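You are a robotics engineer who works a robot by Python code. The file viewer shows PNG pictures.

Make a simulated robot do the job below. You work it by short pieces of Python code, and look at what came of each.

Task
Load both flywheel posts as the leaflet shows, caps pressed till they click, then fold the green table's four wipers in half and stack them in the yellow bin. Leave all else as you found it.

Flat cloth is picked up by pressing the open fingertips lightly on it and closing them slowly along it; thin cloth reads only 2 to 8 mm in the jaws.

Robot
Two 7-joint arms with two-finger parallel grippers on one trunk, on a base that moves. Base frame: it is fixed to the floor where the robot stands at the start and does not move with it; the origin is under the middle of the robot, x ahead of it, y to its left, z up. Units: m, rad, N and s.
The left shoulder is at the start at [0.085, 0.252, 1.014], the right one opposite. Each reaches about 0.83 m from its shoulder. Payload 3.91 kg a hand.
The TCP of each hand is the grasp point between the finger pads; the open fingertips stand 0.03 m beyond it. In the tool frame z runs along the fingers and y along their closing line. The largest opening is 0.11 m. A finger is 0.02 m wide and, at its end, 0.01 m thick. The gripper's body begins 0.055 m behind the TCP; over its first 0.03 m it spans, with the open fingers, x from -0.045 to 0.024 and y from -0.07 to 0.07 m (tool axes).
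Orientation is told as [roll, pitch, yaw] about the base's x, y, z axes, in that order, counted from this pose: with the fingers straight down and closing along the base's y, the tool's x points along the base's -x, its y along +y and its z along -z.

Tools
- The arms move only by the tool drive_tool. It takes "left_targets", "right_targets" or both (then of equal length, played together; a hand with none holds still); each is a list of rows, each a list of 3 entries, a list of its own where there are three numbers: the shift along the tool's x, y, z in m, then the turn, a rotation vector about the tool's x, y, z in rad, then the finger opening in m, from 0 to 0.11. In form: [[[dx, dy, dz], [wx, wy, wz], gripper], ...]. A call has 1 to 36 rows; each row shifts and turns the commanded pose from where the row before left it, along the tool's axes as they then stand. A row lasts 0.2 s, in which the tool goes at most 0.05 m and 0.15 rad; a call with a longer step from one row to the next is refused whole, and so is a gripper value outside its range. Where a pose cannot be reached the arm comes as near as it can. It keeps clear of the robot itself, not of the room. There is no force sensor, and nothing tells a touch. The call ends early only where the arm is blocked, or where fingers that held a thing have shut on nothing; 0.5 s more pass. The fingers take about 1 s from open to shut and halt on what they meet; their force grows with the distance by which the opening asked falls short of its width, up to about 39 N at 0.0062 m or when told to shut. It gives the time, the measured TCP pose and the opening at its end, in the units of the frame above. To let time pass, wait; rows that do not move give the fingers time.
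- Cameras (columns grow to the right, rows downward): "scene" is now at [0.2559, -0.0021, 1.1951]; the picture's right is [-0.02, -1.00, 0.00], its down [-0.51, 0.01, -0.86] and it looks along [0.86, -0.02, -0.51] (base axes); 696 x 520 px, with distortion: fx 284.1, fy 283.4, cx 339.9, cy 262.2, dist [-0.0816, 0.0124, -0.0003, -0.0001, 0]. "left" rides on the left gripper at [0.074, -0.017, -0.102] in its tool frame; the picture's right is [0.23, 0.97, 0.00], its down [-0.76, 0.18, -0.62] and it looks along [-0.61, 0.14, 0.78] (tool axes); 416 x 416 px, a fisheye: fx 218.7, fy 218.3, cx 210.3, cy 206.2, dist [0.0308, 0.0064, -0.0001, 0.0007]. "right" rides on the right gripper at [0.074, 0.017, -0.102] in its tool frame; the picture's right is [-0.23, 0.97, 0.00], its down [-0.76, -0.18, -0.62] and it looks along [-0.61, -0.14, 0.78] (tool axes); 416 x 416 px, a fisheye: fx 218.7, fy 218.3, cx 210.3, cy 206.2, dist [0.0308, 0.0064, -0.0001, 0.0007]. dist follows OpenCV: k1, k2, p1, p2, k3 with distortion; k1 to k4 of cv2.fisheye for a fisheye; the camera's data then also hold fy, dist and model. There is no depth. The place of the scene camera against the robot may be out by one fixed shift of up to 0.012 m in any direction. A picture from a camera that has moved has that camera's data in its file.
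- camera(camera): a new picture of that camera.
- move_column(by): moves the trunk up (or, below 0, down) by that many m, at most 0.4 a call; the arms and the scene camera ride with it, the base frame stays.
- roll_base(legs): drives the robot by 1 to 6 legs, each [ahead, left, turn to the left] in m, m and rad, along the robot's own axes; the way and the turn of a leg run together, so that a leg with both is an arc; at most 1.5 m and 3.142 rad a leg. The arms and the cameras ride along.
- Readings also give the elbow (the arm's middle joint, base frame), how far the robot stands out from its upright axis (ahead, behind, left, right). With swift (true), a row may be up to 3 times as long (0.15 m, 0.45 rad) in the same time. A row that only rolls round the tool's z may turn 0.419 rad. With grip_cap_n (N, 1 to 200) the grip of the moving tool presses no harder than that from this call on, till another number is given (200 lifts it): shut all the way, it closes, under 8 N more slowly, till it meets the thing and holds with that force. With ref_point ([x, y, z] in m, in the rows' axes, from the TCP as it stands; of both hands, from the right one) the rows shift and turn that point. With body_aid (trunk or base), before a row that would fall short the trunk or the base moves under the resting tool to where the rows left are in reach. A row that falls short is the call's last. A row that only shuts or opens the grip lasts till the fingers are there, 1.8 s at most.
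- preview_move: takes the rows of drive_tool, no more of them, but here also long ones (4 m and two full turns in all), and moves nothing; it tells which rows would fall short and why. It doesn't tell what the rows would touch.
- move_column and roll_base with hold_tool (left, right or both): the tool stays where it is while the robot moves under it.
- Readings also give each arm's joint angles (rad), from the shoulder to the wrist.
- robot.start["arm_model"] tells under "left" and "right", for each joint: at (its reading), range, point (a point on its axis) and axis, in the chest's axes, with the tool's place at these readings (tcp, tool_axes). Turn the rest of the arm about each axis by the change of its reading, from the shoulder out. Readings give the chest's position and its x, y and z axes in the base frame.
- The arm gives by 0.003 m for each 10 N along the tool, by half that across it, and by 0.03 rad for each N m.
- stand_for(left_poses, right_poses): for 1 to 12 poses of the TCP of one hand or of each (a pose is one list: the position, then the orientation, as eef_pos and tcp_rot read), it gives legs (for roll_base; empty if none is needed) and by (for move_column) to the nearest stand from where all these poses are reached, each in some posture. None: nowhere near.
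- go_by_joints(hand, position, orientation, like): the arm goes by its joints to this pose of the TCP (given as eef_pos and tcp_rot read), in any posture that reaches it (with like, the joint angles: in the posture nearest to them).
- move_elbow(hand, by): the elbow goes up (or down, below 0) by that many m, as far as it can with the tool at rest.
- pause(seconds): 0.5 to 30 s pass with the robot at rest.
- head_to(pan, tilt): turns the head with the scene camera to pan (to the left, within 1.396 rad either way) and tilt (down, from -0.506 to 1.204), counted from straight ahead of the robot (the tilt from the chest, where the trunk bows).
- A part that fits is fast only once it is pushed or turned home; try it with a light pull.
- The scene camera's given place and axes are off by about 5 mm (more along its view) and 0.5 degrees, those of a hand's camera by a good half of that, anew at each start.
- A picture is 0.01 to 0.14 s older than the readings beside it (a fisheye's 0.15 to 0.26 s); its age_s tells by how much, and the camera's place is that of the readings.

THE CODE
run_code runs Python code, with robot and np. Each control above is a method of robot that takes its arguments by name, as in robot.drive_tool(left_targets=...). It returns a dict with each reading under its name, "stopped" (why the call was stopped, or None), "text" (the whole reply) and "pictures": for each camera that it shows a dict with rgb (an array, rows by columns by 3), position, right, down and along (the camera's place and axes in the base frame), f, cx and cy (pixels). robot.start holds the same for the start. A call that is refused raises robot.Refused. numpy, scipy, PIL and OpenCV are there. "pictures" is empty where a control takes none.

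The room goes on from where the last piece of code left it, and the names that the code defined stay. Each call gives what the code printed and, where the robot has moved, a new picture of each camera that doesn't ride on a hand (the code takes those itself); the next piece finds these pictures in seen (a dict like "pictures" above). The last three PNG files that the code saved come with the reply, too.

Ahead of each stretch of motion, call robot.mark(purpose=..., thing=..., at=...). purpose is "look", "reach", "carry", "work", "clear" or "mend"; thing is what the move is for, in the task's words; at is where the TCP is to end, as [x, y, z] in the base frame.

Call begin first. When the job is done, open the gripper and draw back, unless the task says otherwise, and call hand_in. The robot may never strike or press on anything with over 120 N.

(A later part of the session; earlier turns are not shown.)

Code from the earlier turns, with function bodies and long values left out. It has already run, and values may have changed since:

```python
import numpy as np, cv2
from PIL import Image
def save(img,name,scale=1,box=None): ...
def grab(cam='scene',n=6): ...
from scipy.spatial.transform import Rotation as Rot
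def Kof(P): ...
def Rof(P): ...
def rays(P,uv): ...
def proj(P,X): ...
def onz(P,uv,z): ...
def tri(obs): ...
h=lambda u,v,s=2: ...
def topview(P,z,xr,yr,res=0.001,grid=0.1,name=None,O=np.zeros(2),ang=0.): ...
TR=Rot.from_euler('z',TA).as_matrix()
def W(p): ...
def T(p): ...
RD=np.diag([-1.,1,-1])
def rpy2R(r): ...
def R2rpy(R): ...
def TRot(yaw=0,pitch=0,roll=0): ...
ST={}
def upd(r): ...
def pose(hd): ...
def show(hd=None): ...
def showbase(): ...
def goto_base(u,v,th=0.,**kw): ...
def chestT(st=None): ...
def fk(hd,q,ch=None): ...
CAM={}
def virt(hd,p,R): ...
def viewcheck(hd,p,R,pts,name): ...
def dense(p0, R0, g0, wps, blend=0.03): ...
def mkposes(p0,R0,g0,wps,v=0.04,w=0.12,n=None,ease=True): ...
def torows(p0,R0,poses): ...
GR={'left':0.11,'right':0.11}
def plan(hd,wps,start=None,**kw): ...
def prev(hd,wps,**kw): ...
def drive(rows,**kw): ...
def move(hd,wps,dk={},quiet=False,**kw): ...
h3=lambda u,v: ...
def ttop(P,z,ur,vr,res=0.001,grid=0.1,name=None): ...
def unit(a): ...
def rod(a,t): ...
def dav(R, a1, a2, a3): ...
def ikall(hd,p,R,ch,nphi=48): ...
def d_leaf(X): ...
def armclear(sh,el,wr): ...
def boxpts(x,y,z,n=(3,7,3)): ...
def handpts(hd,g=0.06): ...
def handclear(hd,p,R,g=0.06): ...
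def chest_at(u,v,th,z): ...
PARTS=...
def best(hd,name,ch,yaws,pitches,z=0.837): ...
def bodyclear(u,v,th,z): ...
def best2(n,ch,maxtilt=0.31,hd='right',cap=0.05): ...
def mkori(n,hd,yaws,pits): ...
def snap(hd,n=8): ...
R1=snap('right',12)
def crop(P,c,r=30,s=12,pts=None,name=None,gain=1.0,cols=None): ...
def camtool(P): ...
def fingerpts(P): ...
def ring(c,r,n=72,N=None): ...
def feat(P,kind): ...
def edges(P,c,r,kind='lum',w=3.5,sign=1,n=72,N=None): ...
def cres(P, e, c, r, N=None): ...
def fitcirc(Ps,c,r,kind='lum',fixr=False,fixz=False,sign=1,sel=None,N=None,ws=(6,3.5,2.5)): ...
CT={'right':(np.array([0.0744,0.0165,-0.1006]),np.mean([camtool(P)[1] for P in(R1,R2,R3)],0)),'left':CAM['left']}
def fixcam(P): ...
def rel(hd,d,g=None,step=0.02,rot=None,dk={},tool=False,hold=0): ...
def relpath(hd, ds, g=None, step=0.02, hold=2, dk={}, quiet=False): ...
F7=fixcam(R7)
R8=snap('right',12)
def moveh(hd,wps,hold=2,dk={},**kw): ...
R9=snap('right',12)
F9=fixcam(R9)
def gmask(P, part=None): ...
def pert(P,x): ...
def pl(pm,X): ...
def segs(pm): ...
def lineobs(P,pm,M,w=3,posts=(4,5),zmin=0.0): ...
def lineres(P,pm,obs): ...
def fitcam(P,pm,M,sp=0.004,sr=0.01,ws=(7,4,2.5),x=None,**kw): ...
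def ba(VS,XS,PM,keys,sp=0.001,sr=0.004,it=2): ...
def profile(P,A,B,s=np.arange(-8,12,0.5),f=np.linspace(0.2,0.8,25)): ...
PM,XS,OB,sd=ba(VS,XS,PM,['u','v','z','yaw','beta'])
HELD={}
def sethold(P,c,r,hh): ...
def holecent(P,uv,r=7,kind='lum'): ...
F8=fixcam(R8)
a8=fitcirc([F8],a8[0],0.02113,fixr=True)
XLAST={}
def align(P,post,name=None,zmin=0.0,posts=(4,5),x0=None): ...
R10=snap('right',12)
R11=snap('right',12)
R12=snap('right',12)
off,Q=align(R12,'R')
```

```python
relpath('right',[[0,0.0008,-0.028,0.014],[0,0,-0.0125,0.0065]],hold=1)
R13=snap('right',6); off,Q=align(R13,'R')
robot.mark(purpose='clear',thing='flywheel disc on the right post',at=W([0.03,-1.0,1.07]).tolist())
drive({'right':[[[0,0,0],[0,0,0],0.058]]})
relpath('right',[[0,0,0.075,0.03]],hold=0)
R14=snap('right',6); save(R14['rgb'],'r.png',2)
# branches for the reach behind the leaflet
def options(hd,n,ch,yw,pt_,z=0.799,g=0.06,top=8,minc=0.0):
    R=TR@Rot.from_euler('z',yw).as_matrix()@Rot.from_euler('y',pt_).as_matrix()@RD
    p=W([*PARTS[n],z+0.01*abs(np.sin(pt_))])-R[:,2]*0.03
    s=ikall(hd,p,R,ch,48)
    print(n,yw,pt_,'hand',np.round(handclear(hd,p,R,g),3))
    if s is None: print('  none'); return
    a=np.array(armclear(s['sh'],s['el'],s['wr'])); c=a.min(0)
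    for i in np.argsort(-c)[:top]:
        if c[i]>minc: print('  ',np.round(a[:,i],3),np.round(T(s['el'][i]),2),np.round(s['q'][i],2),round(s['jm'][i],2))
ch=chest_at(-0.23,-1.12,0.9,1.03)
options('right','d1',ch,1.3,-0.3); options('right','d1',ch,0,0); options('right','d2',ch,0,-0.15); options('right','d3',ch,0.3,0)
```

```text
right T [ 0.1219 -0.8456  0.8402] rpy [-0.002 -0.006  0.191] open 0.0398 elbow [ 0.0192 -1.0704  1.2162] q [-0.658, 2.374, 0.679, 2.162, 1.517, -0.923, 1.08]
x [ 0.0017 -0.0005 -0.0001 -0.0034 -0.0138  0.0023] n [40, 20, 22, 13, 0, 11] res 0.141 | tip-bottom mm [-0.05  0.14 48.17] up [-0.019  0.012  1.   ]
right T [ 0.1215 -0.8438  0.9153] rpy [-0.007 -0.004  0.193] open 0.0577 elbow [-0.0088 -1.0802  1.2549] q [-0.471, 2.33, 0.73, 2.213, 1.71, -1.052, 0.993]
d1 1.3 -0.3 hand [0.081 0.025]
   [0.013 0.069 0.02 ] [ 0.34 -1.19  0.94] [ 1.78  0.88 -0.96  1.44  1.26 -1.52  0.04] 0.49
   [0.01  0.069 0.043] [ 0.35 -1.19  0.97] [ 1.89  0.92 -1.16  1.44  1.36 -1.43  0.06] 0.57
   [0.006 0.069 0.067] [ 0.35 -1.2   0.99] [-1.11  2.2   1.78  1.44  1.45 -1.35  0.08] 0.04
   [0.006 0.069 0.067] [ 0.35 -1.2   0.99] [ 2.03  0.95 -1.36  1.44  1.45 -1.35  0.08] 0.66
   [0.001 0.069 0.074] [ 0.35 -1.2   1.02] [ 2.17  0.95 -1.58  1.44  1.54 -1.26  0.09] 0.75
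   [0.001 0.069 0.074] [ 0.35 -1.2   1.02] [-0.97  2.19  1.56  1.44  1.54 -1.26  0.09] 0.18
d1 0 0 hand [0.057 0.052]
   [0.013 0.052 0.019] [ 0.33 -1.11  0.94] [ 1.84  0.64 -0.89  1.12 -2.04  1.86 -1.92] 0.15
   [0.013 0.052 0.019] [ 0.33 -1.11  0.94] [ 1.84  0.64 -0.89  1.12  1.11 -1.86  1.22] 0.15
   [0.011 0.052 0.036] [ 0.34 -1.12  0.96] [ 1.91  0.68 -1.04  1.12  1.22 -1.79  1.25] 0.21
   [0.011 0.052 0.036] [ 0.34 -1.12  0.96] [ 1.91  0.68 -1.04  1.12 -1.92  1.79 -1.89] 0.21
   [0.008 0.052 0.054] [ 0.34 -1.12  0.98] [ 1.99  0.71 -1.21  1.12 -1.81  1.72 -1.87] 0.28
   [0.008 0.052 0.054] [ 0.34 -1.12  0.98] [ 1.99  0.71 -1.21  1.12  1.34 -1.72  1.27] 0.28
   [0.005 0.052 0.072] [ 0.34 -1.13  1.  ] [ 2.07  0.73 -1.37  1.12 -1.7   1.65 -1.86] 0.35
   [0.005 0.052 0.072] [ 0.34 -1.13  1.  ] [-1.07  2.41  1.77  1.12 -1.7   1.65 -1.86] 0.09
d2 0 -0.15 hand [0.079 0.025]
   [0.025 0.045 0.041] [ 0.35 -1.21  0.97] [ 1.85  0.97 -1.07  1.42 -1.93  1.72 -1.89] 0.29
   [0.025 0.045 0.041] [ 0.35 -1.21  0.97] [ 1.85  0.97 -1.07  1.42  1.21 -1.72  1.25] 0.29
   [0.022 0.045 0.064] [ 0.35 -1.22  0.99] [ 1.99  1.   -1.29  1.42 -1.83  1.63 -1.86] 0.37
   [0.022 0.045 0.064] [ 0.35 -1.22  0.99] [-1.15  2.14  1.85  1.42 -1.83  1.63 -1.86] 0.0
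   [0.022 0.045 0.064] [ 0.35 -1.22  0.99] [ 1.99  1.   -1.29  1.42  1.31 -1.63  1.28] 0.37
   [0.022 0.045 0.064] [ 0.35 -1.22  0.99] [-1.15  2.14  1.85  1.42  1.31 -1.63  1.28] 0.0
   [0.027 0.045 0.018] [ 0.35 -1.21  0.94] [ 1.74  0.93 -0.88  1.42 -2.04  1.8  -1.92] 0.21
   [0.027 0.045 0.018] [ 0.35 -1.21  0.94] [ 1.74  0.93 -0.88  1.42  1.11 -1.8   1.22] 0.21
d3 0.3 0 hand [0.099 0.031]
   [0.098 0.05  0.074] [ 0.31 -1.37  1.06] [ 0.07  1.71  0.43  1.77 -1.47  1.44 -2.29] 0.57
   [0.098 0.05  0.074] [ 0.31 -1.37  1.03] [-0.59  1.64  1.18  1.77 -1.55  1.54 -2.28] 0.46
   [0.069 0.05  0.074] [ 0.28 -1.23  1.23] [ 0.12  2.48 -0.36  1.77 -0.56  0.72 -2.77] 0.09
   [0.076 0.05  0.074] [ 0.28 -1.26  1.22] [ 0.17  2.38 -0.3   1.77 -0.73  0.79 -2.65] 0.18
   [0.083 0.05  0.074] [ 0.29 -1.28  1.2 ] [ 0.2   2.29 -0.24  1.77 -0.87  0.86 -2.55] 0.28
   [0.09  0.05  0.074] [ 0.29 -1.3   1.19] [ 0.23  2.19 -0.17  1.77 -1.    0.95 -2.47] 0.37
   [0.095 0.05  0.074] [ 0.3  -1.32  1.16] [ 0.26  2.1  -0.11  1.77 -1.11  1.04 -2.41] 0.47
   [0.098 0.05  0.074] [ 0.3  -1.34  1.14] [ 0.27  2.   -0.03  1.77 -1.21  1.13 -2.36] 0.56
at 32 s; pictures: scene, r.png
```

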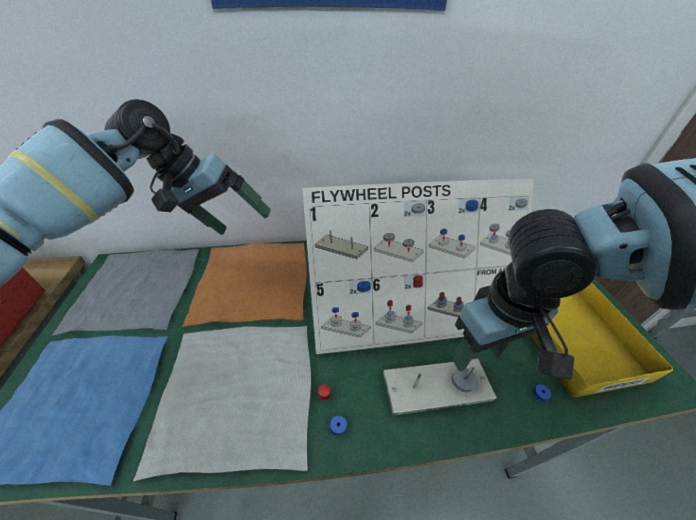

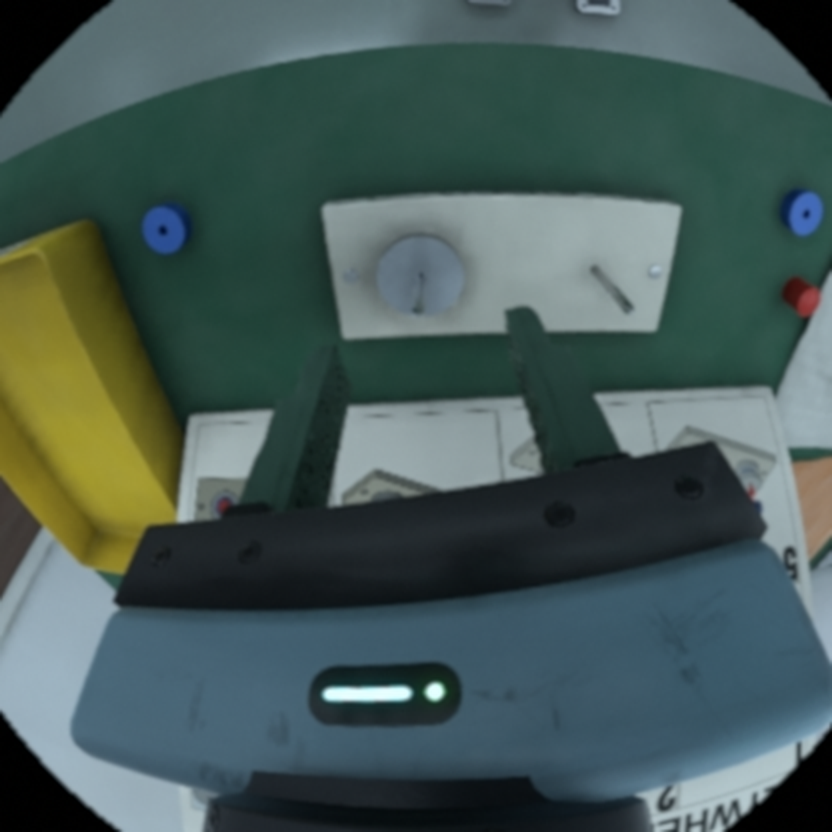

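```python
def B2T(x):
    b=ST['robot x, y, heading']; return T(np.array([b[0],b[1],0])+np.array(x,float)@Rot.from_euler('z',b[2]).as_matrix().T)
def T2B(x):
    b=ST['robot x, y, heading']; return (W(x)-np.array([b[0],b[1],0]))@Rot.from_euler('z',b[2]).as_matrix()
def ony(P,uv,y):
    d=rays(P,uv)@TR; c=T(P['position']); yy=B2T([0,y,0])[1]; t=(yy-c[1])/d[:,1]; return np.array([T2B(x) for x in c+d*t[:,None]])
print('knee',ony(F7,[h3(1048,178),h3(1190,153),h3(1240,200),h3(1240,125)],-0.165)); print(ony(F7,[h3(1165,378)],0.05)); print('toe',T2B(T(onz(F7,h3(870,168),0.03))),T2B(T(onz(F7,h3(908,208),0.03))),T2B(T(onz(F7,h3(975,286),0.03))))
torso=W([B2T([x,y,z]) for x,y,z in [(-0.16,0,0.74),(-0.16,-0.18,0.74),(0,0,0.8),(0,-0.18,0.8),(0.1,0,0.95),(0.1,-0.18,0.95),(0.1,-0.1,0.4)]])
for pp,yw in(([0.05,-1.05,1.08],0.9),([0.05,-1.05,1.08],1.3),([0.0,-1.05,1.08],0.5)):
    print(proj(virt('right',W(pp),TRot(yw)),torso).round())
    s=ikall('right',W(pp),TRot(yw),chestT(),24)
    for i in np.argsort(-s['jm'])[:6]: print('  ',np.round(T(s['el'][i]),2),np.round(s['q'][i],2),round(s['jm'][i],2))
```

```text
knee [[ 0.0943 -0.1655  0.4644]
 [ 0.0515 -0.1653  0.5775]
 [ 0.0832 -0.1654  0.6439]
 [ 0.0192 -0.1651  0.5947]]
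[[0.098  0.0495 0.4629]]
toe [ 0.0924 -0.1536  0.03  ] [ 0.0925 -0.0783  0.03  ] [0.0932 0.0738 0.03  ]
[[452.  98.]
 [433.  42.]
 [434. 142.]
 [414.  86.]
 [449. 202.]
 [439. 145.]
 [325.  98.]]
   [-0.24 -1.14  1.3 ] [ 0.79  2.12 -0.21  2.14 -1.05  1.42  2.62] 0.38
   [-0.24 -1.14  1.3 ] [ 0.79  2.12 -0.21  2.14  2.09 -1.42 -0.52] 0.38
   [-0.23 -1.17  1.24] [ 0.89  1.9  -0.15  2.14  1.98 -1.63 -0.41] 0.37
   [-0.23 -1.17  1.24] [ 0.89  1.9  -0.15  2.14 -1.16  1.63  2.73] 0.28
   [-0.24 -1.1   1.36] [ 0.71  2.34 -0.28  2.14  2.24 -1.23 -0.66] 0.23
   [-0.24 -1.1   1.36] [ 0.71  2.34 -0.28  2.14 -0.9   1.23  2.48] 0.23
[[418. 177.]
 [421. 127.]
 [390. 209.]
 [392. 157.]
 [388. 264.]
 [397. 214.]
 [306. 137.]]
   [-0.24 -1.14  1.3 ] [ 0.79  2.12 -0.21  2.14 -1.05  1.42  2.22] 0.38
   [-0.24 -1.14  1.3 ] [ 0.79  2.12 -0.21  2.14  2.09 -1.42 -0.92] 0.38
   [-0.23 -1.17  1.24] [ 0.89  1.9  -0.15  2.14  1.98 -1.63 -0.81] 0.37
   [-0.23 -1.17  1.24] [ 0.89  1.9  -0.15  2.14 -1.16  1.63  2.33] 0.37
   [-0.24 -1.1   1.36] [ 0.71  2.34 -0.28  2.14  2.24 -1.23 -1.06] 0.23
   [-0.24 -1.1   1.36] [ 0.71  2.34 -0.28  2.14 -0.9   1.23  2.08] 0.23
[[446.  13.]
 [398. -36.]
 [445.  70.]
 [397.  22.]
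 [481. 134.]
 [442.  83.]
 [322.  66.]]
   [-0.28 -1.17  1.23] [ 1.3   1.95 -0.49  2.27  2.   -1.67 -0.02] 0.25
   [-0.3  -1.14  1.29] [ 1.08  2.16 -0.43  2.27  2.1  -1.45 -0.13] 0.25
   [-0.3  -1.09  1.35] [ 0.93  2.37 -0.44  2.27  2.22 -1.25 -0.27] 0.2
   [-0.3  -1.09  1.35] [ 0.93  2.37 -0.44  2.27 -0.92  1.25  2.87] 0.13
   [-0.26 -1.18  1.16] [ 1.8   1.77 -0.85  2.27  1.93 -1.9   0.08] 0.11
   [ 0.1  -0.77  1.2 ] [ 2.22 -0.34  1.21  2.27  1.17  1.78  0.65] 0.06
at 32 s; pictures: none, as the robot has not moved
```

```python
for st in[(-0.14,-0.6,0,1.03),(-0.14,-0.56,0,1.03)]:
    ch=chest_at(*st); print(st)
    for yw,pt_ in((-1.0,-0.3),(-1.2,-0.2),(-0.8,-0.2),(-1.5,-0.15)): options('left','sp_l',ch,yw,pt_,g=0.045,top=5)
    p,R=pose('left'); s=ikall('left',p,R,ch,48); i=np.argmin(np.abs(s['q']-ST['left_joint angles']).sum(1)); print('hold',s['q'][i],T(s['el'][i]))
```

```text
(-0.14, -0.6, 0, 1.03)
sp_l -1.0 -0.3 hand [0.07  0.023]
   [0.038 0.082 0.056] [ 0.27 -0.31  0.98] [ 2.05  0.21 -1.4   1.37 -1.77  1.39 -3.  ] 0.0
   [0.038 0.082 0.056] [ 0.27 -0.31  0.98] [ 2.05  0.21 -1.4   1.37  1.38 -1.39  0.14] 0.61
   [0.037 0.082 0.073] [ 0.28 -0.3   1.  ] [ 2.13  0.22 -1.52  1.37  1.47 -1.31  0.16] 0.62
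   [0.037 0.082 0.073] [ 0.28 -0.3   1.  ] [ 2.13  0.22 -1.52  1.37 -1.67  1.31 -2.99] 0.02
   [0.035 0.082 0.074] [ 0.28 -0.3   1.03] [ 2.21  0.22 -1.64  1.37 -1.57  1.22 -2.98] 0.02
sp_l -1.2 -0.2 hand [0.082 0.017]
   [0.032 0.063 0.04 ] [ 0.27 -0.34  0.97] [ 1.99  0.12 -1.27  1.24  1.33 -1.57 -0.14] 0.44
   [0.031 0.063 0.061] [ 0.28 -0.33  0.99] [ 2.06  0.14 -1.39  1.24  1.43 -1.49 -0.12] 0.52
   [0.03  0.063 0.074] [ 0.28 -0.33  1.01] [ 2.13  0.15 -1.51  1.24  1.54 -1.41 -0.12] 0.55
   [0.028 0.063 0.074] [ 0.28 -0.33  1.03] [ 2.21  0.15 -1.63  1.24  1.64 -1.33 -0.12] 0.55
   [0.025 0.063 0.074] [ 0.28 -0.33  1.05] [ 2.28  0.14 -1.75  1.24  1.75 -1.25 -0.13] 0.54
sp_l -0.8 -0.2 hand [0.061 0.023]
   [0.02  0.077 0.039] [ 0.27 -0.34  0.96] [ 1.99  0.12 -1.28  1.29 -1.89  1.58 -2.83] 0.17
   [0.02  0.077 0.039] [ 0.27 -0.34  0.96] [ 1.99  0.12 -1.28  1.29  1.25 -1.58  0.31] 0.43
   [0.02  0.077 0.06 ] [ 0.28 -0.33  0.99] [ 2.06  0.14 -1.4   1.29  1.35 -1.5   0.33] 0.51
   [0.02  0.077 0.06 ] [ 0.28 -0.33  0.99] [ 2.06  0.14 -1.4   1.29 -1.79  1.5  -2.81] 0.19
   [0.02  0.077 0.019] [ 0.27 -0.34  0.94] [ 1.92  0.1  -1.17  1.29 -1.99  1.65 -2.86] 0.14
sp_l -1.5 -0.15 hand [0.091 0.02 ]
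   [0.03  0.049 0.045] [ 0.27 -0.35  0.97] [ 2.    0.07 -1.27  1.13 -1.79  1.62  2.66] 0.34
   [0.03  0.049 0.045] [ 0.27 -0.35  0.97] [ 2.    0.07 -1.27  1.13  1.36 -1.62 -0.48] 0.38
   [0.03  0.049 0.063] [ 0.28 -0.35  0.99] [ 2.07  0.09 -1.38  1.13  1.47 -1.55 -0.47] 0.46
   [0.03  0.049 0.063] [ 0.28 -0.35  0.99] [ 2.07  0.09 -1.38  1.13 -1.68  1.55  2.67] 0.33
   [0.028 0.049 0.074] [ 0.28 -0.35  1.01] [ 2.14  0.1  -1.5   1.13 -1.57  1.48  2.67] 0.33
hold [ 2.1842  0.7542 -1.1448  1.7793 -1.2983  1.4615 -2.336 ] [ 0.2055 -0.14    1.0332]
(-0.14, -0.56, 0, 1.03)
sp_l -1.0 -0.3 hand [0.07  0.023]
   [0.039 0.082 0.059] [ 0.28 -0.3   0.98] [ 2.06  0.1  -1.41  1.27 -1.77  1.38 -2.99] 0.02
   [0.039 0.082 0.059] [ 0.28 -0.3   0.98] [ 2.06  0.1  -1.41  1.27  1.37 -1.38  0.15] 0.5
   [0.039 0.082 0.038] [ 0.27 -0.31  0.96] [ 1.98  0.08 -1.3   1.27  1.27 -1.46  0.13] 0.48
   [0.038 0.082 0.074] [ 0.28 -0.3   1.01] [ 2.13  0.11 -1.52  1.27 -1.67  1.3  -2.97] 0.03
   [0.038 0.082 0.074] [ 0.28 -0.3   1.01] [ 2.13  0.11 -1.52  1.27  1.47 -1.3   0.17] 0.51
sp_l -1.2 -0.2 hand [0.082 0.017]
   [0.031 0.063 0.046] [ 0.27 -0.33  0.97] [ 2.01  0.01 -1.28  1.12  1.32 -1.55 -0.14] 0.41
   [0.031 0.063 0.064] [ 0.28 -0.33  0.99] [ 2.07  0.02 -1.4   1.12  1.43 -1.48 -0.12] 0.42
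   [0.03  0.063 0.074] [ 0.28 -0.33  1.01] [ 2.14  0.03 -1.51  1.12  1.53 -1.41 -0.12] 0.43
   [0.031 0.063 0.029] [ 0.27 -0.34  0.95] [ 1.94 -0.02 -1.17  1.12 -1.93  1.62  2.98] 0.02
   [0.031 0.063 0.029] [ 0.27 -0.34  0.95] [ 1.94 -0.02 -1.17  1.12  1.21 -1.62 -0.16] 0.38
sp_l -0.8 -0.2 hand [0.061 0.023]
   [0.02  0.077 0.045] [ 0.27 -0.34  0.97] [ 2.    0.01 -1.3   1.17 -1.9   1.56 -2.83] 0.17
   [0.02  0.077 0.045] [ 0.27 -0.34  0.97] [ 2.    0.01 -1.3   1.17  1.24 -1.56  0.31] 0.41
   [0.02  0.077 0.026] [ 0.27 -0.34  0.95] [ 1.94 -0.02 -1.19  1.17  1.13 -1.63  0.28] 0.38
   [0.02  0.077 0.026] [ 0.27 -0.34  0.95] [ 1.94 -0.02 -1.19  1.17 -2.01  1.63 -2.86] 0.15
   [0.02  0.077 0.064] [ 0.28 -0.33  0.99] [ 2.07  0.02 -1.41  1.17 -1.79  1.49 -2.81] 0.19
sp_l -1.5 -0.15 hand [0.091 0.02 ]
   [0.029 0.049 0.036] [ 0.27 -0.36  0.96] [ 1.96 -0.07 -1.16  1.   -1.91  1.67  2.63] 0.33
   [0.029 0.049 0.036] [ 0.27 -0.36  0.96] [ 1.96 -0.07 -1.16  1.    1.23 -1.67 -0.51] 0.33
   [0.029 0.049 0.051] [ 0.27 -0.35  0.98] [ 2.02 -0.05 -1.28  1.    1.35 -1.6  -0.49] 0.35
   [0.029 0.049 0.051] [ 0.27 -0.35  0.98] [ 2.02 -0.05 -1.28  1.   -1.8   1.6   2.65] 0.35
   [0.028 0.049 0.067] [ 0.27 -0.35  0.99] [ 2.08 -0.04 -1.39  1.   -1.68  1.54  2.66] 0.34
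hold [ 2.2112  0.6638 -1.1829  1.7642 -1.3278  1.426  -2.2662] [ 0.223  -0.1248  1.0398]
at 32 s; pictures: none, as the robot has not moved
```

```python
def near(hd,p,R,ch,qref,n=180):
    s=ikall(hd,p,R,ch,n)
    if s is None: return None
    i=np.argmin(((s['q']-qref)**2).sum(1)); a=np.array(armclear(s['sh'],s['el'][i],s['wr']))[:,0]
    return s['q'][i],T(s['el'][i]),a,s['jm'][i]
def gpose(xy,yw,pt_,z=0.799,lift=0.):
    R=TR@Rot.from_euler('z',yw).as_matrix()@Rot.from_euler('y',pt_).as_matrix()@RD
    return W([xy[0],xy[1],z+lift+0.01*abs(np.sin(pt_))])-R[:,2]*0.03,R
for st in[(-0.14,-0.6,0,1.03),(-0.13,-0.56,0,1.03),(-0.17,-0.52,-0.25,1.03)]:
    ch=chest_at(*st); print(st,bodyclear(*st))
    for yw,pt_ in((-0.8,-0.3),(-0.7,-0.25),(-0.6,-0.3),(-0.6,-0.2),(-0.4,-0.15),(-0.3,0),(0,0)):
        p,R=gpose(PARTS['sp_l'],yw,pt_); x=near('left',p,R,ch,[2.1,0.2,-1.45,1.3,-1.7,1.4,-2.7])
        print('  ',yw,pt_,np.round(handclear('left',p,R,0.045),3),x and (np.round(x[0],2),np.round(x[1],2),np.round(x[2],3)))
```

```text
(-0.14, -0.6, 0, 1.03) (np.float64(0.081304347826087), np.float64(0.46999999999999986))
   -0.8 -0.3 [0.059 0.029] (array([ 2.1 ,  0.21, -1.49,  1.41, -1.77,  1.35, -2.74]), array([ 0.28, -0.31,  1.  ]), array([0.029, 0.092, 0.071]))
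   -0.7 -0.25 [0.052 0.03 ] (array([ 2.11,  0.17, -1.48,  1.36, -1.77,  1.41, -2.66]), array([ 0.28, -0.32,  1.  ]), array([0.019, 0.089, 0.073]))
   -0.6 -0.3 [0.044 0.038] (array([ 2.11,  0.2 , -1.49,  1.42, -1.82,  1.38, -2.51]), array([ 0.28, -0.31,  1.  ]), array([0.018, 0.101, 0.071]))
   -0.6 -0.2 [0.047 0.03 ] (array([ 2.11,  0.14, -1.48,  1.3 , -1.76,  1.46, -2.58]), array([ 0.28, -0.33,  1.  ]), array([0.012, 0.083, 0.074]))
   -0.4 -0.15 [0.045 0.035] (array([ 2.14,  0.09, -1.51,  1.24, -1.73,  1.5 , -2.4 ]), array([ 0.28, -0.35,  1.01]), array([0.005, 0.077, 0.074]))
   -0.3 0 [0.056 0.028] (array([ 2.14, -0.01, -1.49,  1.01, -1.65,  1.61, -2.42]), array([ 0.28, -0.38,  1.01]), array([0.008, 0.047, 0.074]))
   0 0 [0.061 0.047] (array([ 2.14, -0.01, -1.49,  1.01, -1.65,  1.61, -2.12]), array([ 0.28, -0.38,  1.01]), array([0.008, 0.047, 0.074]))
(-0.13, -0.56, 0, 1.03) (np.float64(0.071304347826087), np.float64(0.5099999999999999))
   -0.8 -0.3 [0.059 0.029] (array([ 2.11,  0.11, -1.5 ,  1.35, -1.78,  1.35, -2.7 ]), array([ 0.29, -0.3 ,  1.  ]), array([0.031, 0.092, 0.072]))
   -0.7 -0.25 [0.052 0.03 ] (array([ 2.12,  0.07, -1.5 ,  1.3 , -1.77,  1.41, -2.61]), array([ 0.29, -0.31,  1.  ]), array([0.022, 0.089, 0.074]))
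   -0.6 -0.3 [0.044 0.038] (array([ 2.11,  0.09, -1.5 ,  1.36, -1.83,  1.38, -2.46]), array([ 0.29, -0.31,  1.  ]), array([0.021, 0.101, 0.072]))
   -0.6 -0.2 [0.047 0.03 ] (array([ 2.12,  0.03, -1.49,  1.23, -1.76,  1.46, -2.54]), array([ 0.29, -0.33,  1.  ]), array([0.015, 0.083, 0.074]))
   -0.4 -0.15 [0.045 0.035] (array([ 2.14, -0.01, -1.52,  1.16, -1.73,  1.5 , -2.37]), array([ 0.29, -0.34,  1.01]), array([0.007, 0.077, 0.074]))
   -0.3 0 [0.056 0.028] (array([ 2.14, -0.12, -1.5 ,  0.92, -1.64,  1.61, -2.4 ]), array([ 0.28, -0.38,  1.01]), array([0.01 , 0.047, 0.074]))
   0 0 [0.061 0.047] (array([ 2.14, -0.12, -1.5 ,  0.92, -1.64,  1.61, -2.1 ]), array([ 0.28, -0.38,  1.01]), array([0.01 , 0.047, 0.074]))
(-0.17, -0.52, -0.25, 1.03) (np.float64(0.06612230124992892), np.float64(0.5158521549683717))
   -0.8 -0.3 [0.059 0.029] (array([ 2.11,  0.35, -1.49,  1.41, -1.79,  1.36, -2.63]), array([ 0.31, -0.29,  1.  ]), array([0.032, 0.092, 0.072]))
   -0.7 -0.25 [0.052 0.03 ] (array([ 2.11,  0.31, -1.49,  1.36, -1.78,  1.41, -2.54]), array([ 0.31, -0.31,  1.  ]), array([0.027, 0.089, 0.074]))
   -0.6 -0.3 [0.044 0.038] (array([ 2.11,  0.33, -1.49,  1.42, -1.84,  1.39, -2.4 ]), array([ 0.31, -0.3 ,  1.  ]), array([0.023, 0.101, 0.072]))
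   -0.6 -0.2 [0.047 0.03 ] (array([ 2.12,  0.27, -1.48,  1.3 , -1.77,  1.47, -2.47]), array([ 0.31, -0.32,  1.  ]), array([0.02 , 0.083, 0.074]))
   -0.4 -0.15 [0.045 0.035] (array([ 2.12,  0.23, -1.48,  1.23, -1.76,  1.53, -2.3 ]), array([ 0.31, -0.33,  1.  ]), array([0.013, 0.077, 0.074]))
   -0.3 0 [0.056 0.028] (array([ 2.14,  0.14, -1.5 ,  1.  , -1.64,  1.61, -2.33]), array([ 0.3 , -0.36,  1.01]), array([0.018, 0.047, 0.074]))
   0 0 [0.061 0.047] (array([ 2.12,  0.13, -1.46,  1.  , -1.67,  1.63, -2.03]), array([ 0.3 , -0.36,  1.  ]), array([0.018, 0.047, 0.074]))
at 32 s; pictures: none, as the robot has not moved
```

```python
moveh('right',[(W([0.09,-0.89,0.985]),TRot(0.2),0.06),(W([0.01,-0.99,1.06]),TRot(0.2),0.06)],hold=0)
robot.mark(purpose='reach',thing='blue spacer behind the leaflet',at=W([0.457,-0.621,0.83]).tolist())
r=upd(robot.move_column(by=-0.11,hold_tool='left')); print(r['stopped']); showbase(); show()
r=goto_base(-0.14,-0.57,0,hold_tool='left'); show()
L3=snap('left',10); save(L3['rgb'],'l.png',2)
```

```text
right T [ 0.0098 -0.9908  1.0591] rpy [ 0.005 -0.002  0.205] open 0.0605 elbow [-0.1979 -1.1852  1.1278] q [0.208, 1.515, 0.763, 2.386, 1.911, -1.937, 0.648]
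None
base [-0.286  -0.5968  0.    ] 0.004999999999999949 chest [-0.2178 -0.6002  1.0372] [ 0.7942  0.2266 -0.5638] [-0.285, 0.23] [0.72, 0.32, 0.44, 0.66]
left T [ 0.3905 -0.4653  1.0012] rpy [-0.504 -0.241 -0.208] open 0.11 elbow [ 0.1138 -0.2394  1.0489] q [2.203, 0.412, -1.129, 1.016, -1.407, 1.567, -2.77]
right T [ 0.0106 -0.9907  0.95  ] rpy [0.004 0.002 0.202] open 0.0605 elbow [-0.1842 -1.1847  1.0002] q [0.391, 1.443, 0.749, 2.436, 1.922, -2.009, 0.682]
stopped None
base [-0.1375 -0.5703  0.    ] -0.008000000000000007 chest [-0.07   -0.5747  1.0372] [ 0.7951  0.2229 -0.564 ] [-0.286, 0.228] [0.57, 0.32, 0.52, 0.66]
left T [ 0.3923 -0.4653  0.9997] rpy [-0.511 -0.239 -0.21 ] open 0.11 elbow [ 0.2237 -0.1347  1.023 ] q [2.105, 0.684, -1.066, 1.785, -1.374, 1.491, -2.279]
right T [ 0.1564 -0.9665  0.9494] rpy [0.003 0.003 0.197] open 0.0605 elbow [-0.0398 -1.1597  1.    ] q [0.391, 1.443, 0.749, 2.436, 1.922, -2.009, 0.682]
at 40 s; pictures: scene, l.png
```

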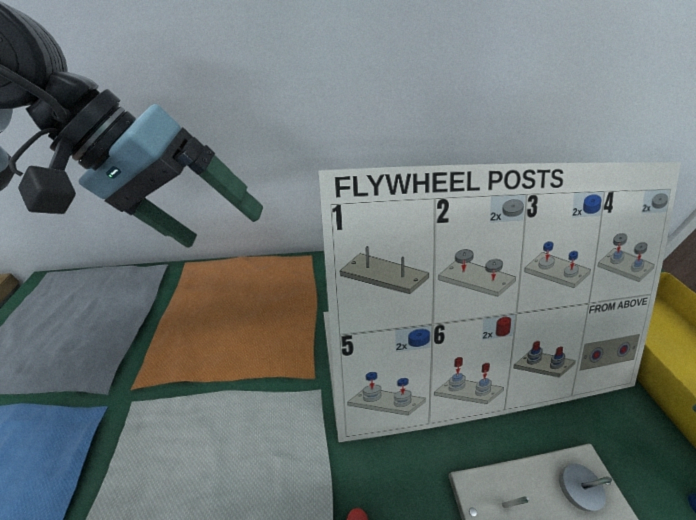

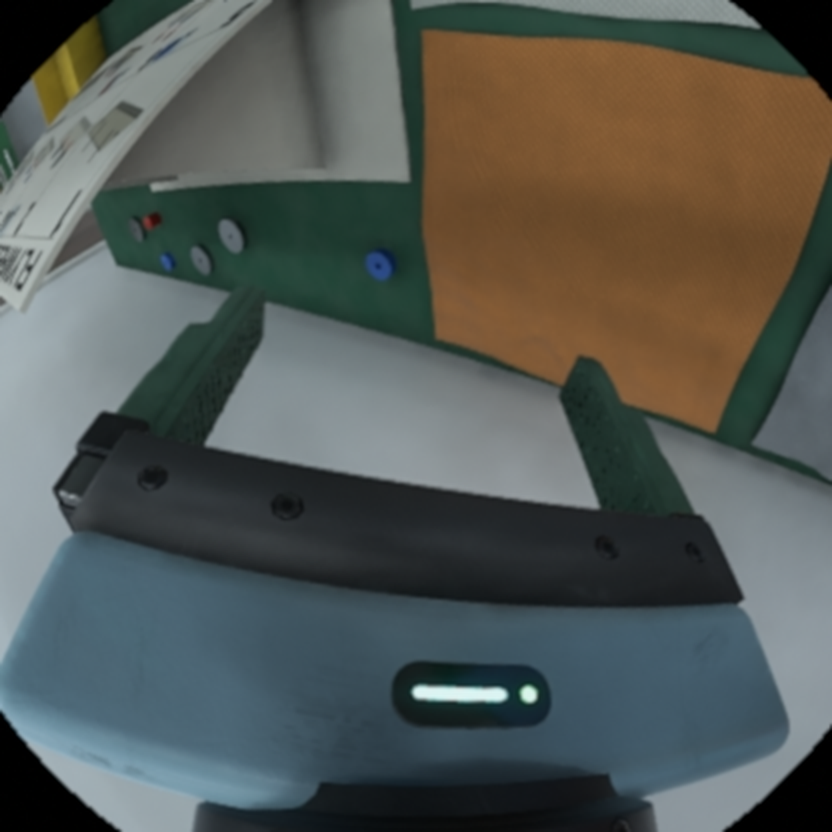

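```python
CT['left']=(np.array([0.074,-0.017,-0.102]),CAM['left'][1])
ims=[]
for P in(fixcam(R1),fixcam(L3)):
    uv=proj(P,fingerpts(P)); ims.append(np.hstack([crop(P,uv[:4].mean(0)+[0,8],28,10,uv,gain=1.6),crop(P,uv[4:].mean(0)+[0,8],28,10,uv,gain=1.6)]))
Image.fromarray(np.vstack(ims)).save('a.png')
G3=fixcam(L3); a=fitcirc([G3],onz(G3,h(379,266),0.807),0.0133,'blue',fixz=True); print(T(a[0]),a[1:3])
for n,uv,z in(('d1',(231,236),0.806),('d2',(201,260),0.806),('sp_r',(166,261),0.806),('d3',(137,229),0.806),('cap',(149,221),0.818)): print(n,T(onz(G3,h(*uv),z)))
def checkpath(hd,wps,ch=None,q=None,g=0.06,start=None,every=1,**kw):
    p0,R0=start or pose(hd); q=np.array(ST[hd+'_joint angles']) if q is None else q; ch=ch or chestT()
    for i,(p,R,gg) in enumerate(mkposes(p0,R0,GR[hd],wps,**kw)):
        x=near(hd,p,R,ch,q,360)
        if x is None: print(i,'out of reach'); continue
        q=x[0]
        if i%every==0: print(i,np.round(T(p),3),'hand',np.round(handclear(hd,p,R,max(gg,0.03)),3),'arm',np.round(x[2],3),'el',np.round(x[1],2),np.round(q,2))
    return q
PARTS['sp_l']=tuple(T(a[0])[:2])
ph,Rh=gpose(PARTS['sp_l'],-0.8,-0.25,lift=0.04)
wps=[(W([0.44,-0.54,0.925]),Rh,0.06),(ph,Rh,0.046)]
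checkpath('left',wps); prev('left',wps)
```

```text
[ 0.4638 -0.6307  0.807 ] (np.float64(0.013120282114142217), np.float64(0.10624074463533403))
d1 [ 0.4545 -0.8374  0.806 ]
d2 [ 0.4941 -0.9248  0.806 ]
sp_r [ 0.5059 -1.0327  0.806 ]
d3 [ 0.4548 -1.0956  0.806 ]
cap [ 0.4346 -1.0125  0.818 ]
0 [ 0.396 -0.471  0.994] hand [0.065 0.099] arm [0.181 0.133 0.081] el [ 0.23 -0.14  1.02] [ 2.11  0.65 -1.08  1.77 -1.4   1.51 -2.32]
1 [ 0.404 -0.483  0.982] hand [0.068 0.087] arm [0.158 0.125 0.081] el [ 0.24 -0.16  1.02] [ 2.12  0.6  -1.12  1.73 -1.45  1.54 -2.39]
2 [ 0.412 -0.496  0.969] hand [0.058 0.076] arm [0.136 0.119 0.081] el [ 0.25 -0.18  1.03] [ 2.13  0.54 -1.16  1.69 -1.49  1.55 -2.47]
3 [ 0.419 -0.508  0.957] hand [0.05  0.066] arm [0.113 0.113 0.081] el [ 0.26 -0.19  1.03] [ 2.15  0.49 -1.21  1.65 -1.54  1.57 -2.55]
4 [ 0.427 -0.52   0.945] hand [0.04  0.057] arm [0.09  0.108 0.081] el [ 0.26 -0.21  1.03] [ 2.16  0.44 -1.25  1.61 -1.59  1.58 -2.63]
5 [ 0.435 -0.532  0.933] hand [0.033 0.049] arm [0.068 0.105 0.081] el [ 0.27 -0.23  1.03] [ 2.16  0.38 -1.29  1.57 -1.64  1.59 -2.7 ]
6 [ 0.442 -0.55   0.919] hand [0.032 0.042] arm [0.045 0.101 0.081] el [ 0.27 -0.25  1.03] [ 2.16  0.32 -1.33  1.52 -1.69  1.58 -2.75]
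7 [ 0.449 -0.58   0.899] hand [0.036 0.035] arm [0.023 0.094 0.081] el [ 0.28 -0.28  1.02] [ 2.14  0.23 -1.36  1.43 -1.72  1.54 -2.75]
8 [ 0.455 -0.61   0.88 ] hand [0.036 0.029] arm [0.016 0.087 0.081] el [ 0.28 -0.31  1.02] [ 2.12  0.14 -1.38  1.34 -1.75  1.51 -2.76]
9 [ 0.459 -0.625  0.871] hand [0.043 0.025] arm [0.012 0.084 0.081] el [ 0.28 -0.32  1.01] [ 2.11  0.1  -1.39  1.28 -1.77  1.49 -2.77]
every row is in reach
at 40 s; pictures: scene, a.png
```

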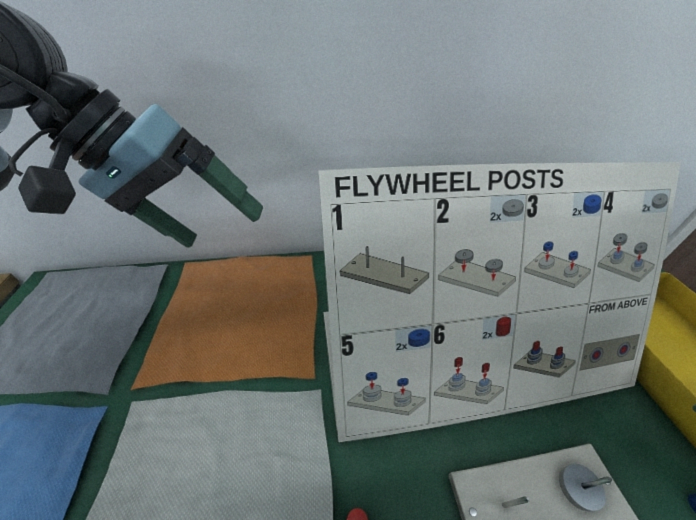

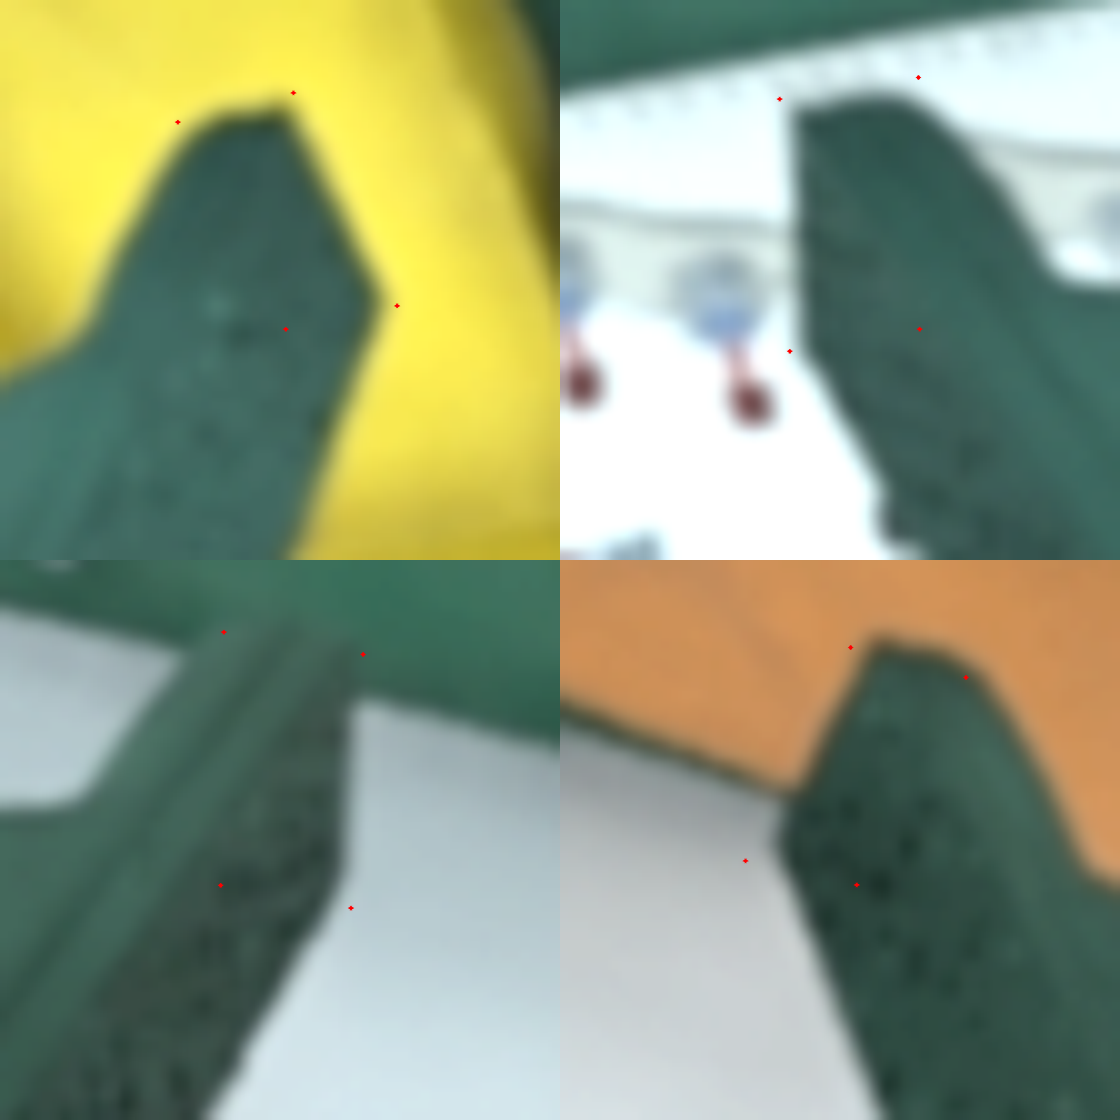

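```python
CT['left']=(np.array([0.0716,-0.0171,-0.1017]),CAM['left'][1])
G3=fixcam(L3); a=fitcirc([G3],onz(G3,h(379,266),0.807),0.0133,'blue',fixz=True); print(T(a[0]),a[1:3]); PARTS['sp_l']=tuple(T(a[0])[:2])
ph,Rh=gpose(np.array(PARTS['sp_l'])+[-0.008,0.02],-0.85,-0.3,lift=0.025)
wps=[(W([0.44,-0.535,0.895]),Rh,0.056),(ph,Rh,0.046,0.025)]
checkpath('left',wps,every=2)
moveh('left',wps)
L4=snap('left',10); G4=fixcam(L4); save(L4['rgb'],'l.png',3)
a=fitcirc([G4],a[0],0.01313,'blue',fixr=True); print(T(a[0]),a[1:3])
def nowclear(hd):
    p,R,pts,ax=fk(hd,ST[hd+'_joint angles']); print('clear arm',np.round(np.array(armclear(pts[1],pts[3],pts[5]))[:,0],3),'hand',np.round(handclear(hd,*pose(hd),ST[hd+'_opening']),3))
nowclear('left')
```

```text
[ 0.4663 -0.6317  0.807 ] (np.float64(0.013134923456121871), np.float64(0.10136703164498412))
0 [ 0.396 -0.471  0.992] hand [0.066 0.099] arm [0.181 0.133 0.081] el [ 0.23 -0.14  1.02] [ 2.1   0.66 -1.08  1.77 -1.4   1.5  -2.32]
2 [ 0.411 -0.492  0.959] hand [0.064 0.077] arm [0.137 0.121 0.081] el [ 0.24 -0.17  1.02] [ 2.11  0.57 -1.17  1.72 -1.51  1.51 -2.49]
4 [ 0.426 -0.514  0.926] hand [0.048 0.059] arm [0.094 0.112 0.081] el [ 0.26 -0.19  1.02] [ 2.11  0.48 -1.26  1.66 -1.61  1.51 -2.65]
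6 [ 0.44  -0.536  0.894] hand [0.048 0.045] arm [0.055 0.107 0.081] el [ 0.27 -0.22  1.01] [ 2.11  0.39 -1.34  1.6  -1.72  1.5  -2.8 ]
8 [ 0.447 -0.576  0.872] hand [0.048 0.038] arm [0.028 0.1   0.081] el [ 0.28 -0.26  1.01] [ 2.09  0.28 -1.38  1.5  -1.76  1.45 -2.78]
10 [ 0.452 -0.605  0.856] hand [0.049 0.032] arm [0.022 0.095 0.074] el [ 0.28 -0.29  1.  ] [ 2.07  0.2  -1.4   1.41 -1.79  1.42 -2.78]
left T [ 0.4524 -0.6052  0.8559] rpy [-0.002 -0.297 -0.85 ] open 0.0472 elbow [ 0.2791 -0.2897  0.9961] q [2.063, 0.19, -1.382, 1.407, -1.803, 1.44, -2.791]
[ 0.4696 -0.6317  0.8075] (0.01313, np.float64(0.11075701274224609))
clear arm [0.022 0.094 0.071] hand [0.049 0.032]
at 43 s; pictures: scene, l.png
```

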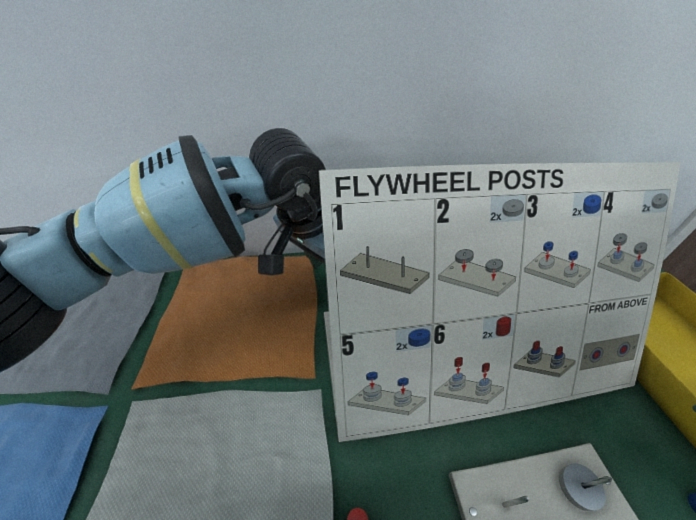

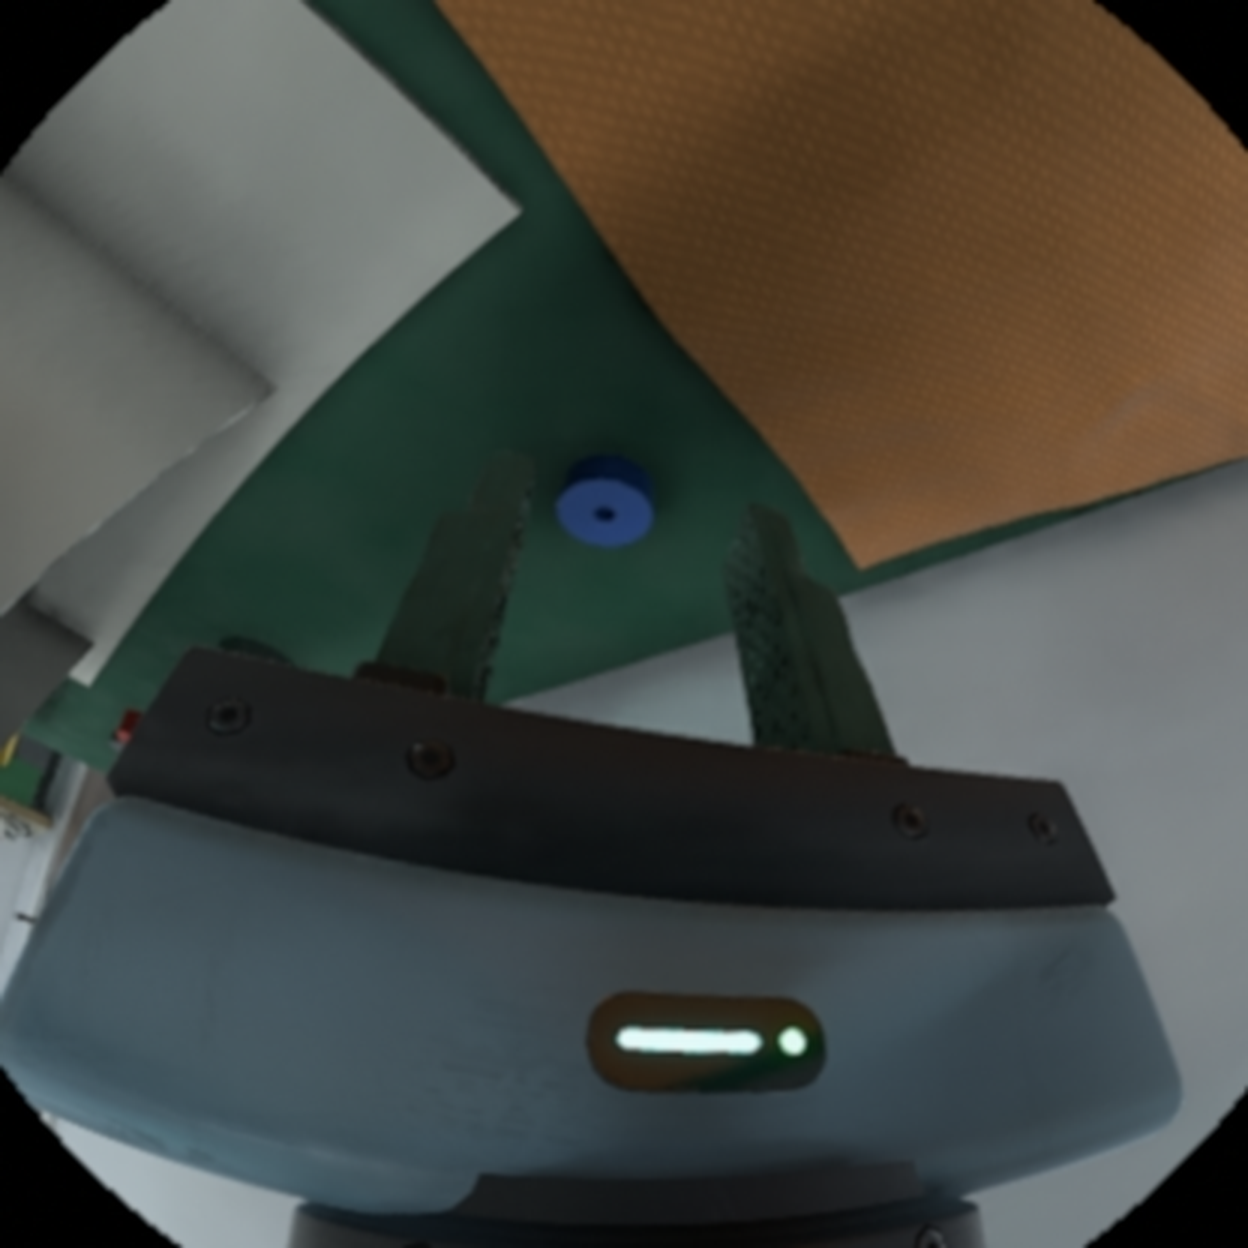

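```python
def graspdelta(hd,c,hh=0.008,fw=0.002,gap=0.0003):
    # shift that puts the lowest fingertip corner 'gap' above the table, round the part with top centre c
    p,R=pose(hd); tip=p+R[:,2]*0.03; tilt=abs(R[2,0]); f=-R[:,0]*[1,1,0]; f=unit(f)*(1 if R[2,0]<0 else -1)*(fw if tilt>0.05 else 0)
    tgt=c+f+[0,0,-hh+0.009*tilt+gap]
    return (tgt-tip)@TR
d=graspdelta('left',a[0]); print(d)
relpath('left',[[d[0],d[1],d[2]+0.013,0.015],[0,0,-0.013,0.0065]],hold=1)
L5=snap('left',10); G5=fixcam(L5); save(L5['rgb'],'l.png',3)
a=fitcirc([G5],a[0],0.01313,'blue',fixr=True); print(T(a[0]),a[1:3]); print(graspdelta('left',a[0])); nowclear('left')
```

```text
[ 0.0128 -0.0213 -0.0248]
left T [ 0.4647 -0.6253  0.8312] rpy [-0.002 -0.297 -0.85 ] open 0.0472 elbow [ 0.2793 -0.3152  0.986 ] q [2.035, 0.117, -1.408, 1.293, -1.831, 1.391, -2.827]
[ 0.4705 -0.631   0.8068] (0.01313, np.float64(0.11037509309893848))
[ 0.0013 -0.0005 -0.0008]
clear arm [0.03  0.082 0.061] hand [0.068 0.02 ]
at 44 s; pictures: scene, l.png
```

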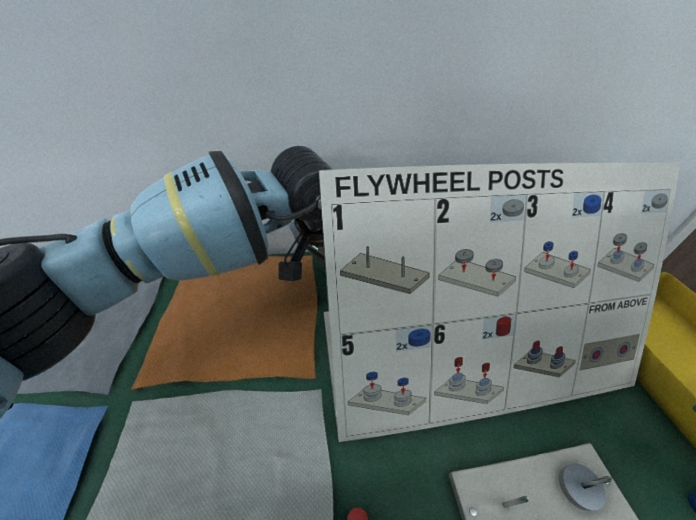

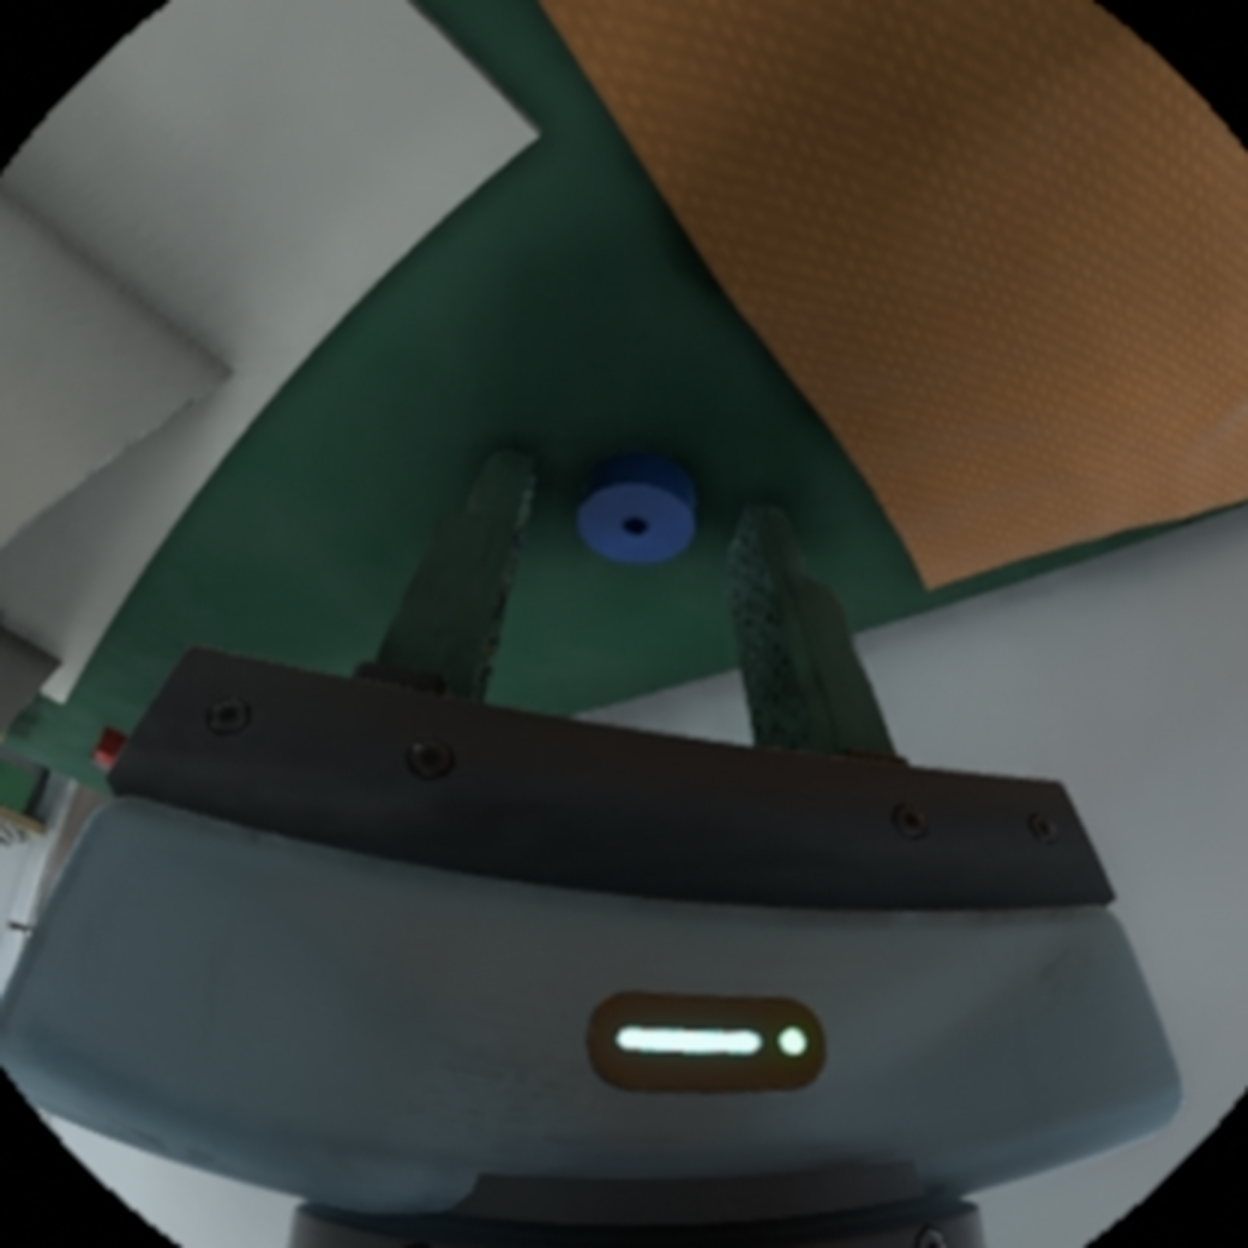

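```python
d=graspdelta('left',a[0]); dt=pose('left')[1].T@(TR@d)
drive({'left':[[dt.tolist(),[0,0,0],0.046],[[0,0,0],[0,0,0],0.0]]},grip_cap_n=22); show('left')
L6=snap('left',12); G6=fixcam(L6)
a=fitcirc([G6],a[0],0.01313,'blue',fixr=True); print(T(a[0]),a[1:3]); sethold(G6,a[0],0.013,0.008); print(holecent(G6,proj(G6,a[0])[0],kind='blue'))
crop(G6,(211,170),32,16,proj(G6,np.r_[ring(a[0],0.013,36),ring(a[0]-[0,0,0.008],0.013,36),[a[0]]]),'a.png',gain=2);
```

```text
left T [ 0.4664 -0.6269  0.8304] rpy [-0.002 -0.297 -0.85 ] open 0.025 elbow [ 0.2789 -0.3167  0.9861] q [2.035, 0.11, -1.408, 1.281, -1.829, 1.388, -2.834]
[ 0.4716 -0.6321  0.8064] (0.01313, np.float64(0.16429906883649256))
held top centre in tool [-0.      0.0005  0.0251] px [[211.4268 174.5842]]
[211.5687 174.4784]
at 46 s; pictures: scene, a.png
```

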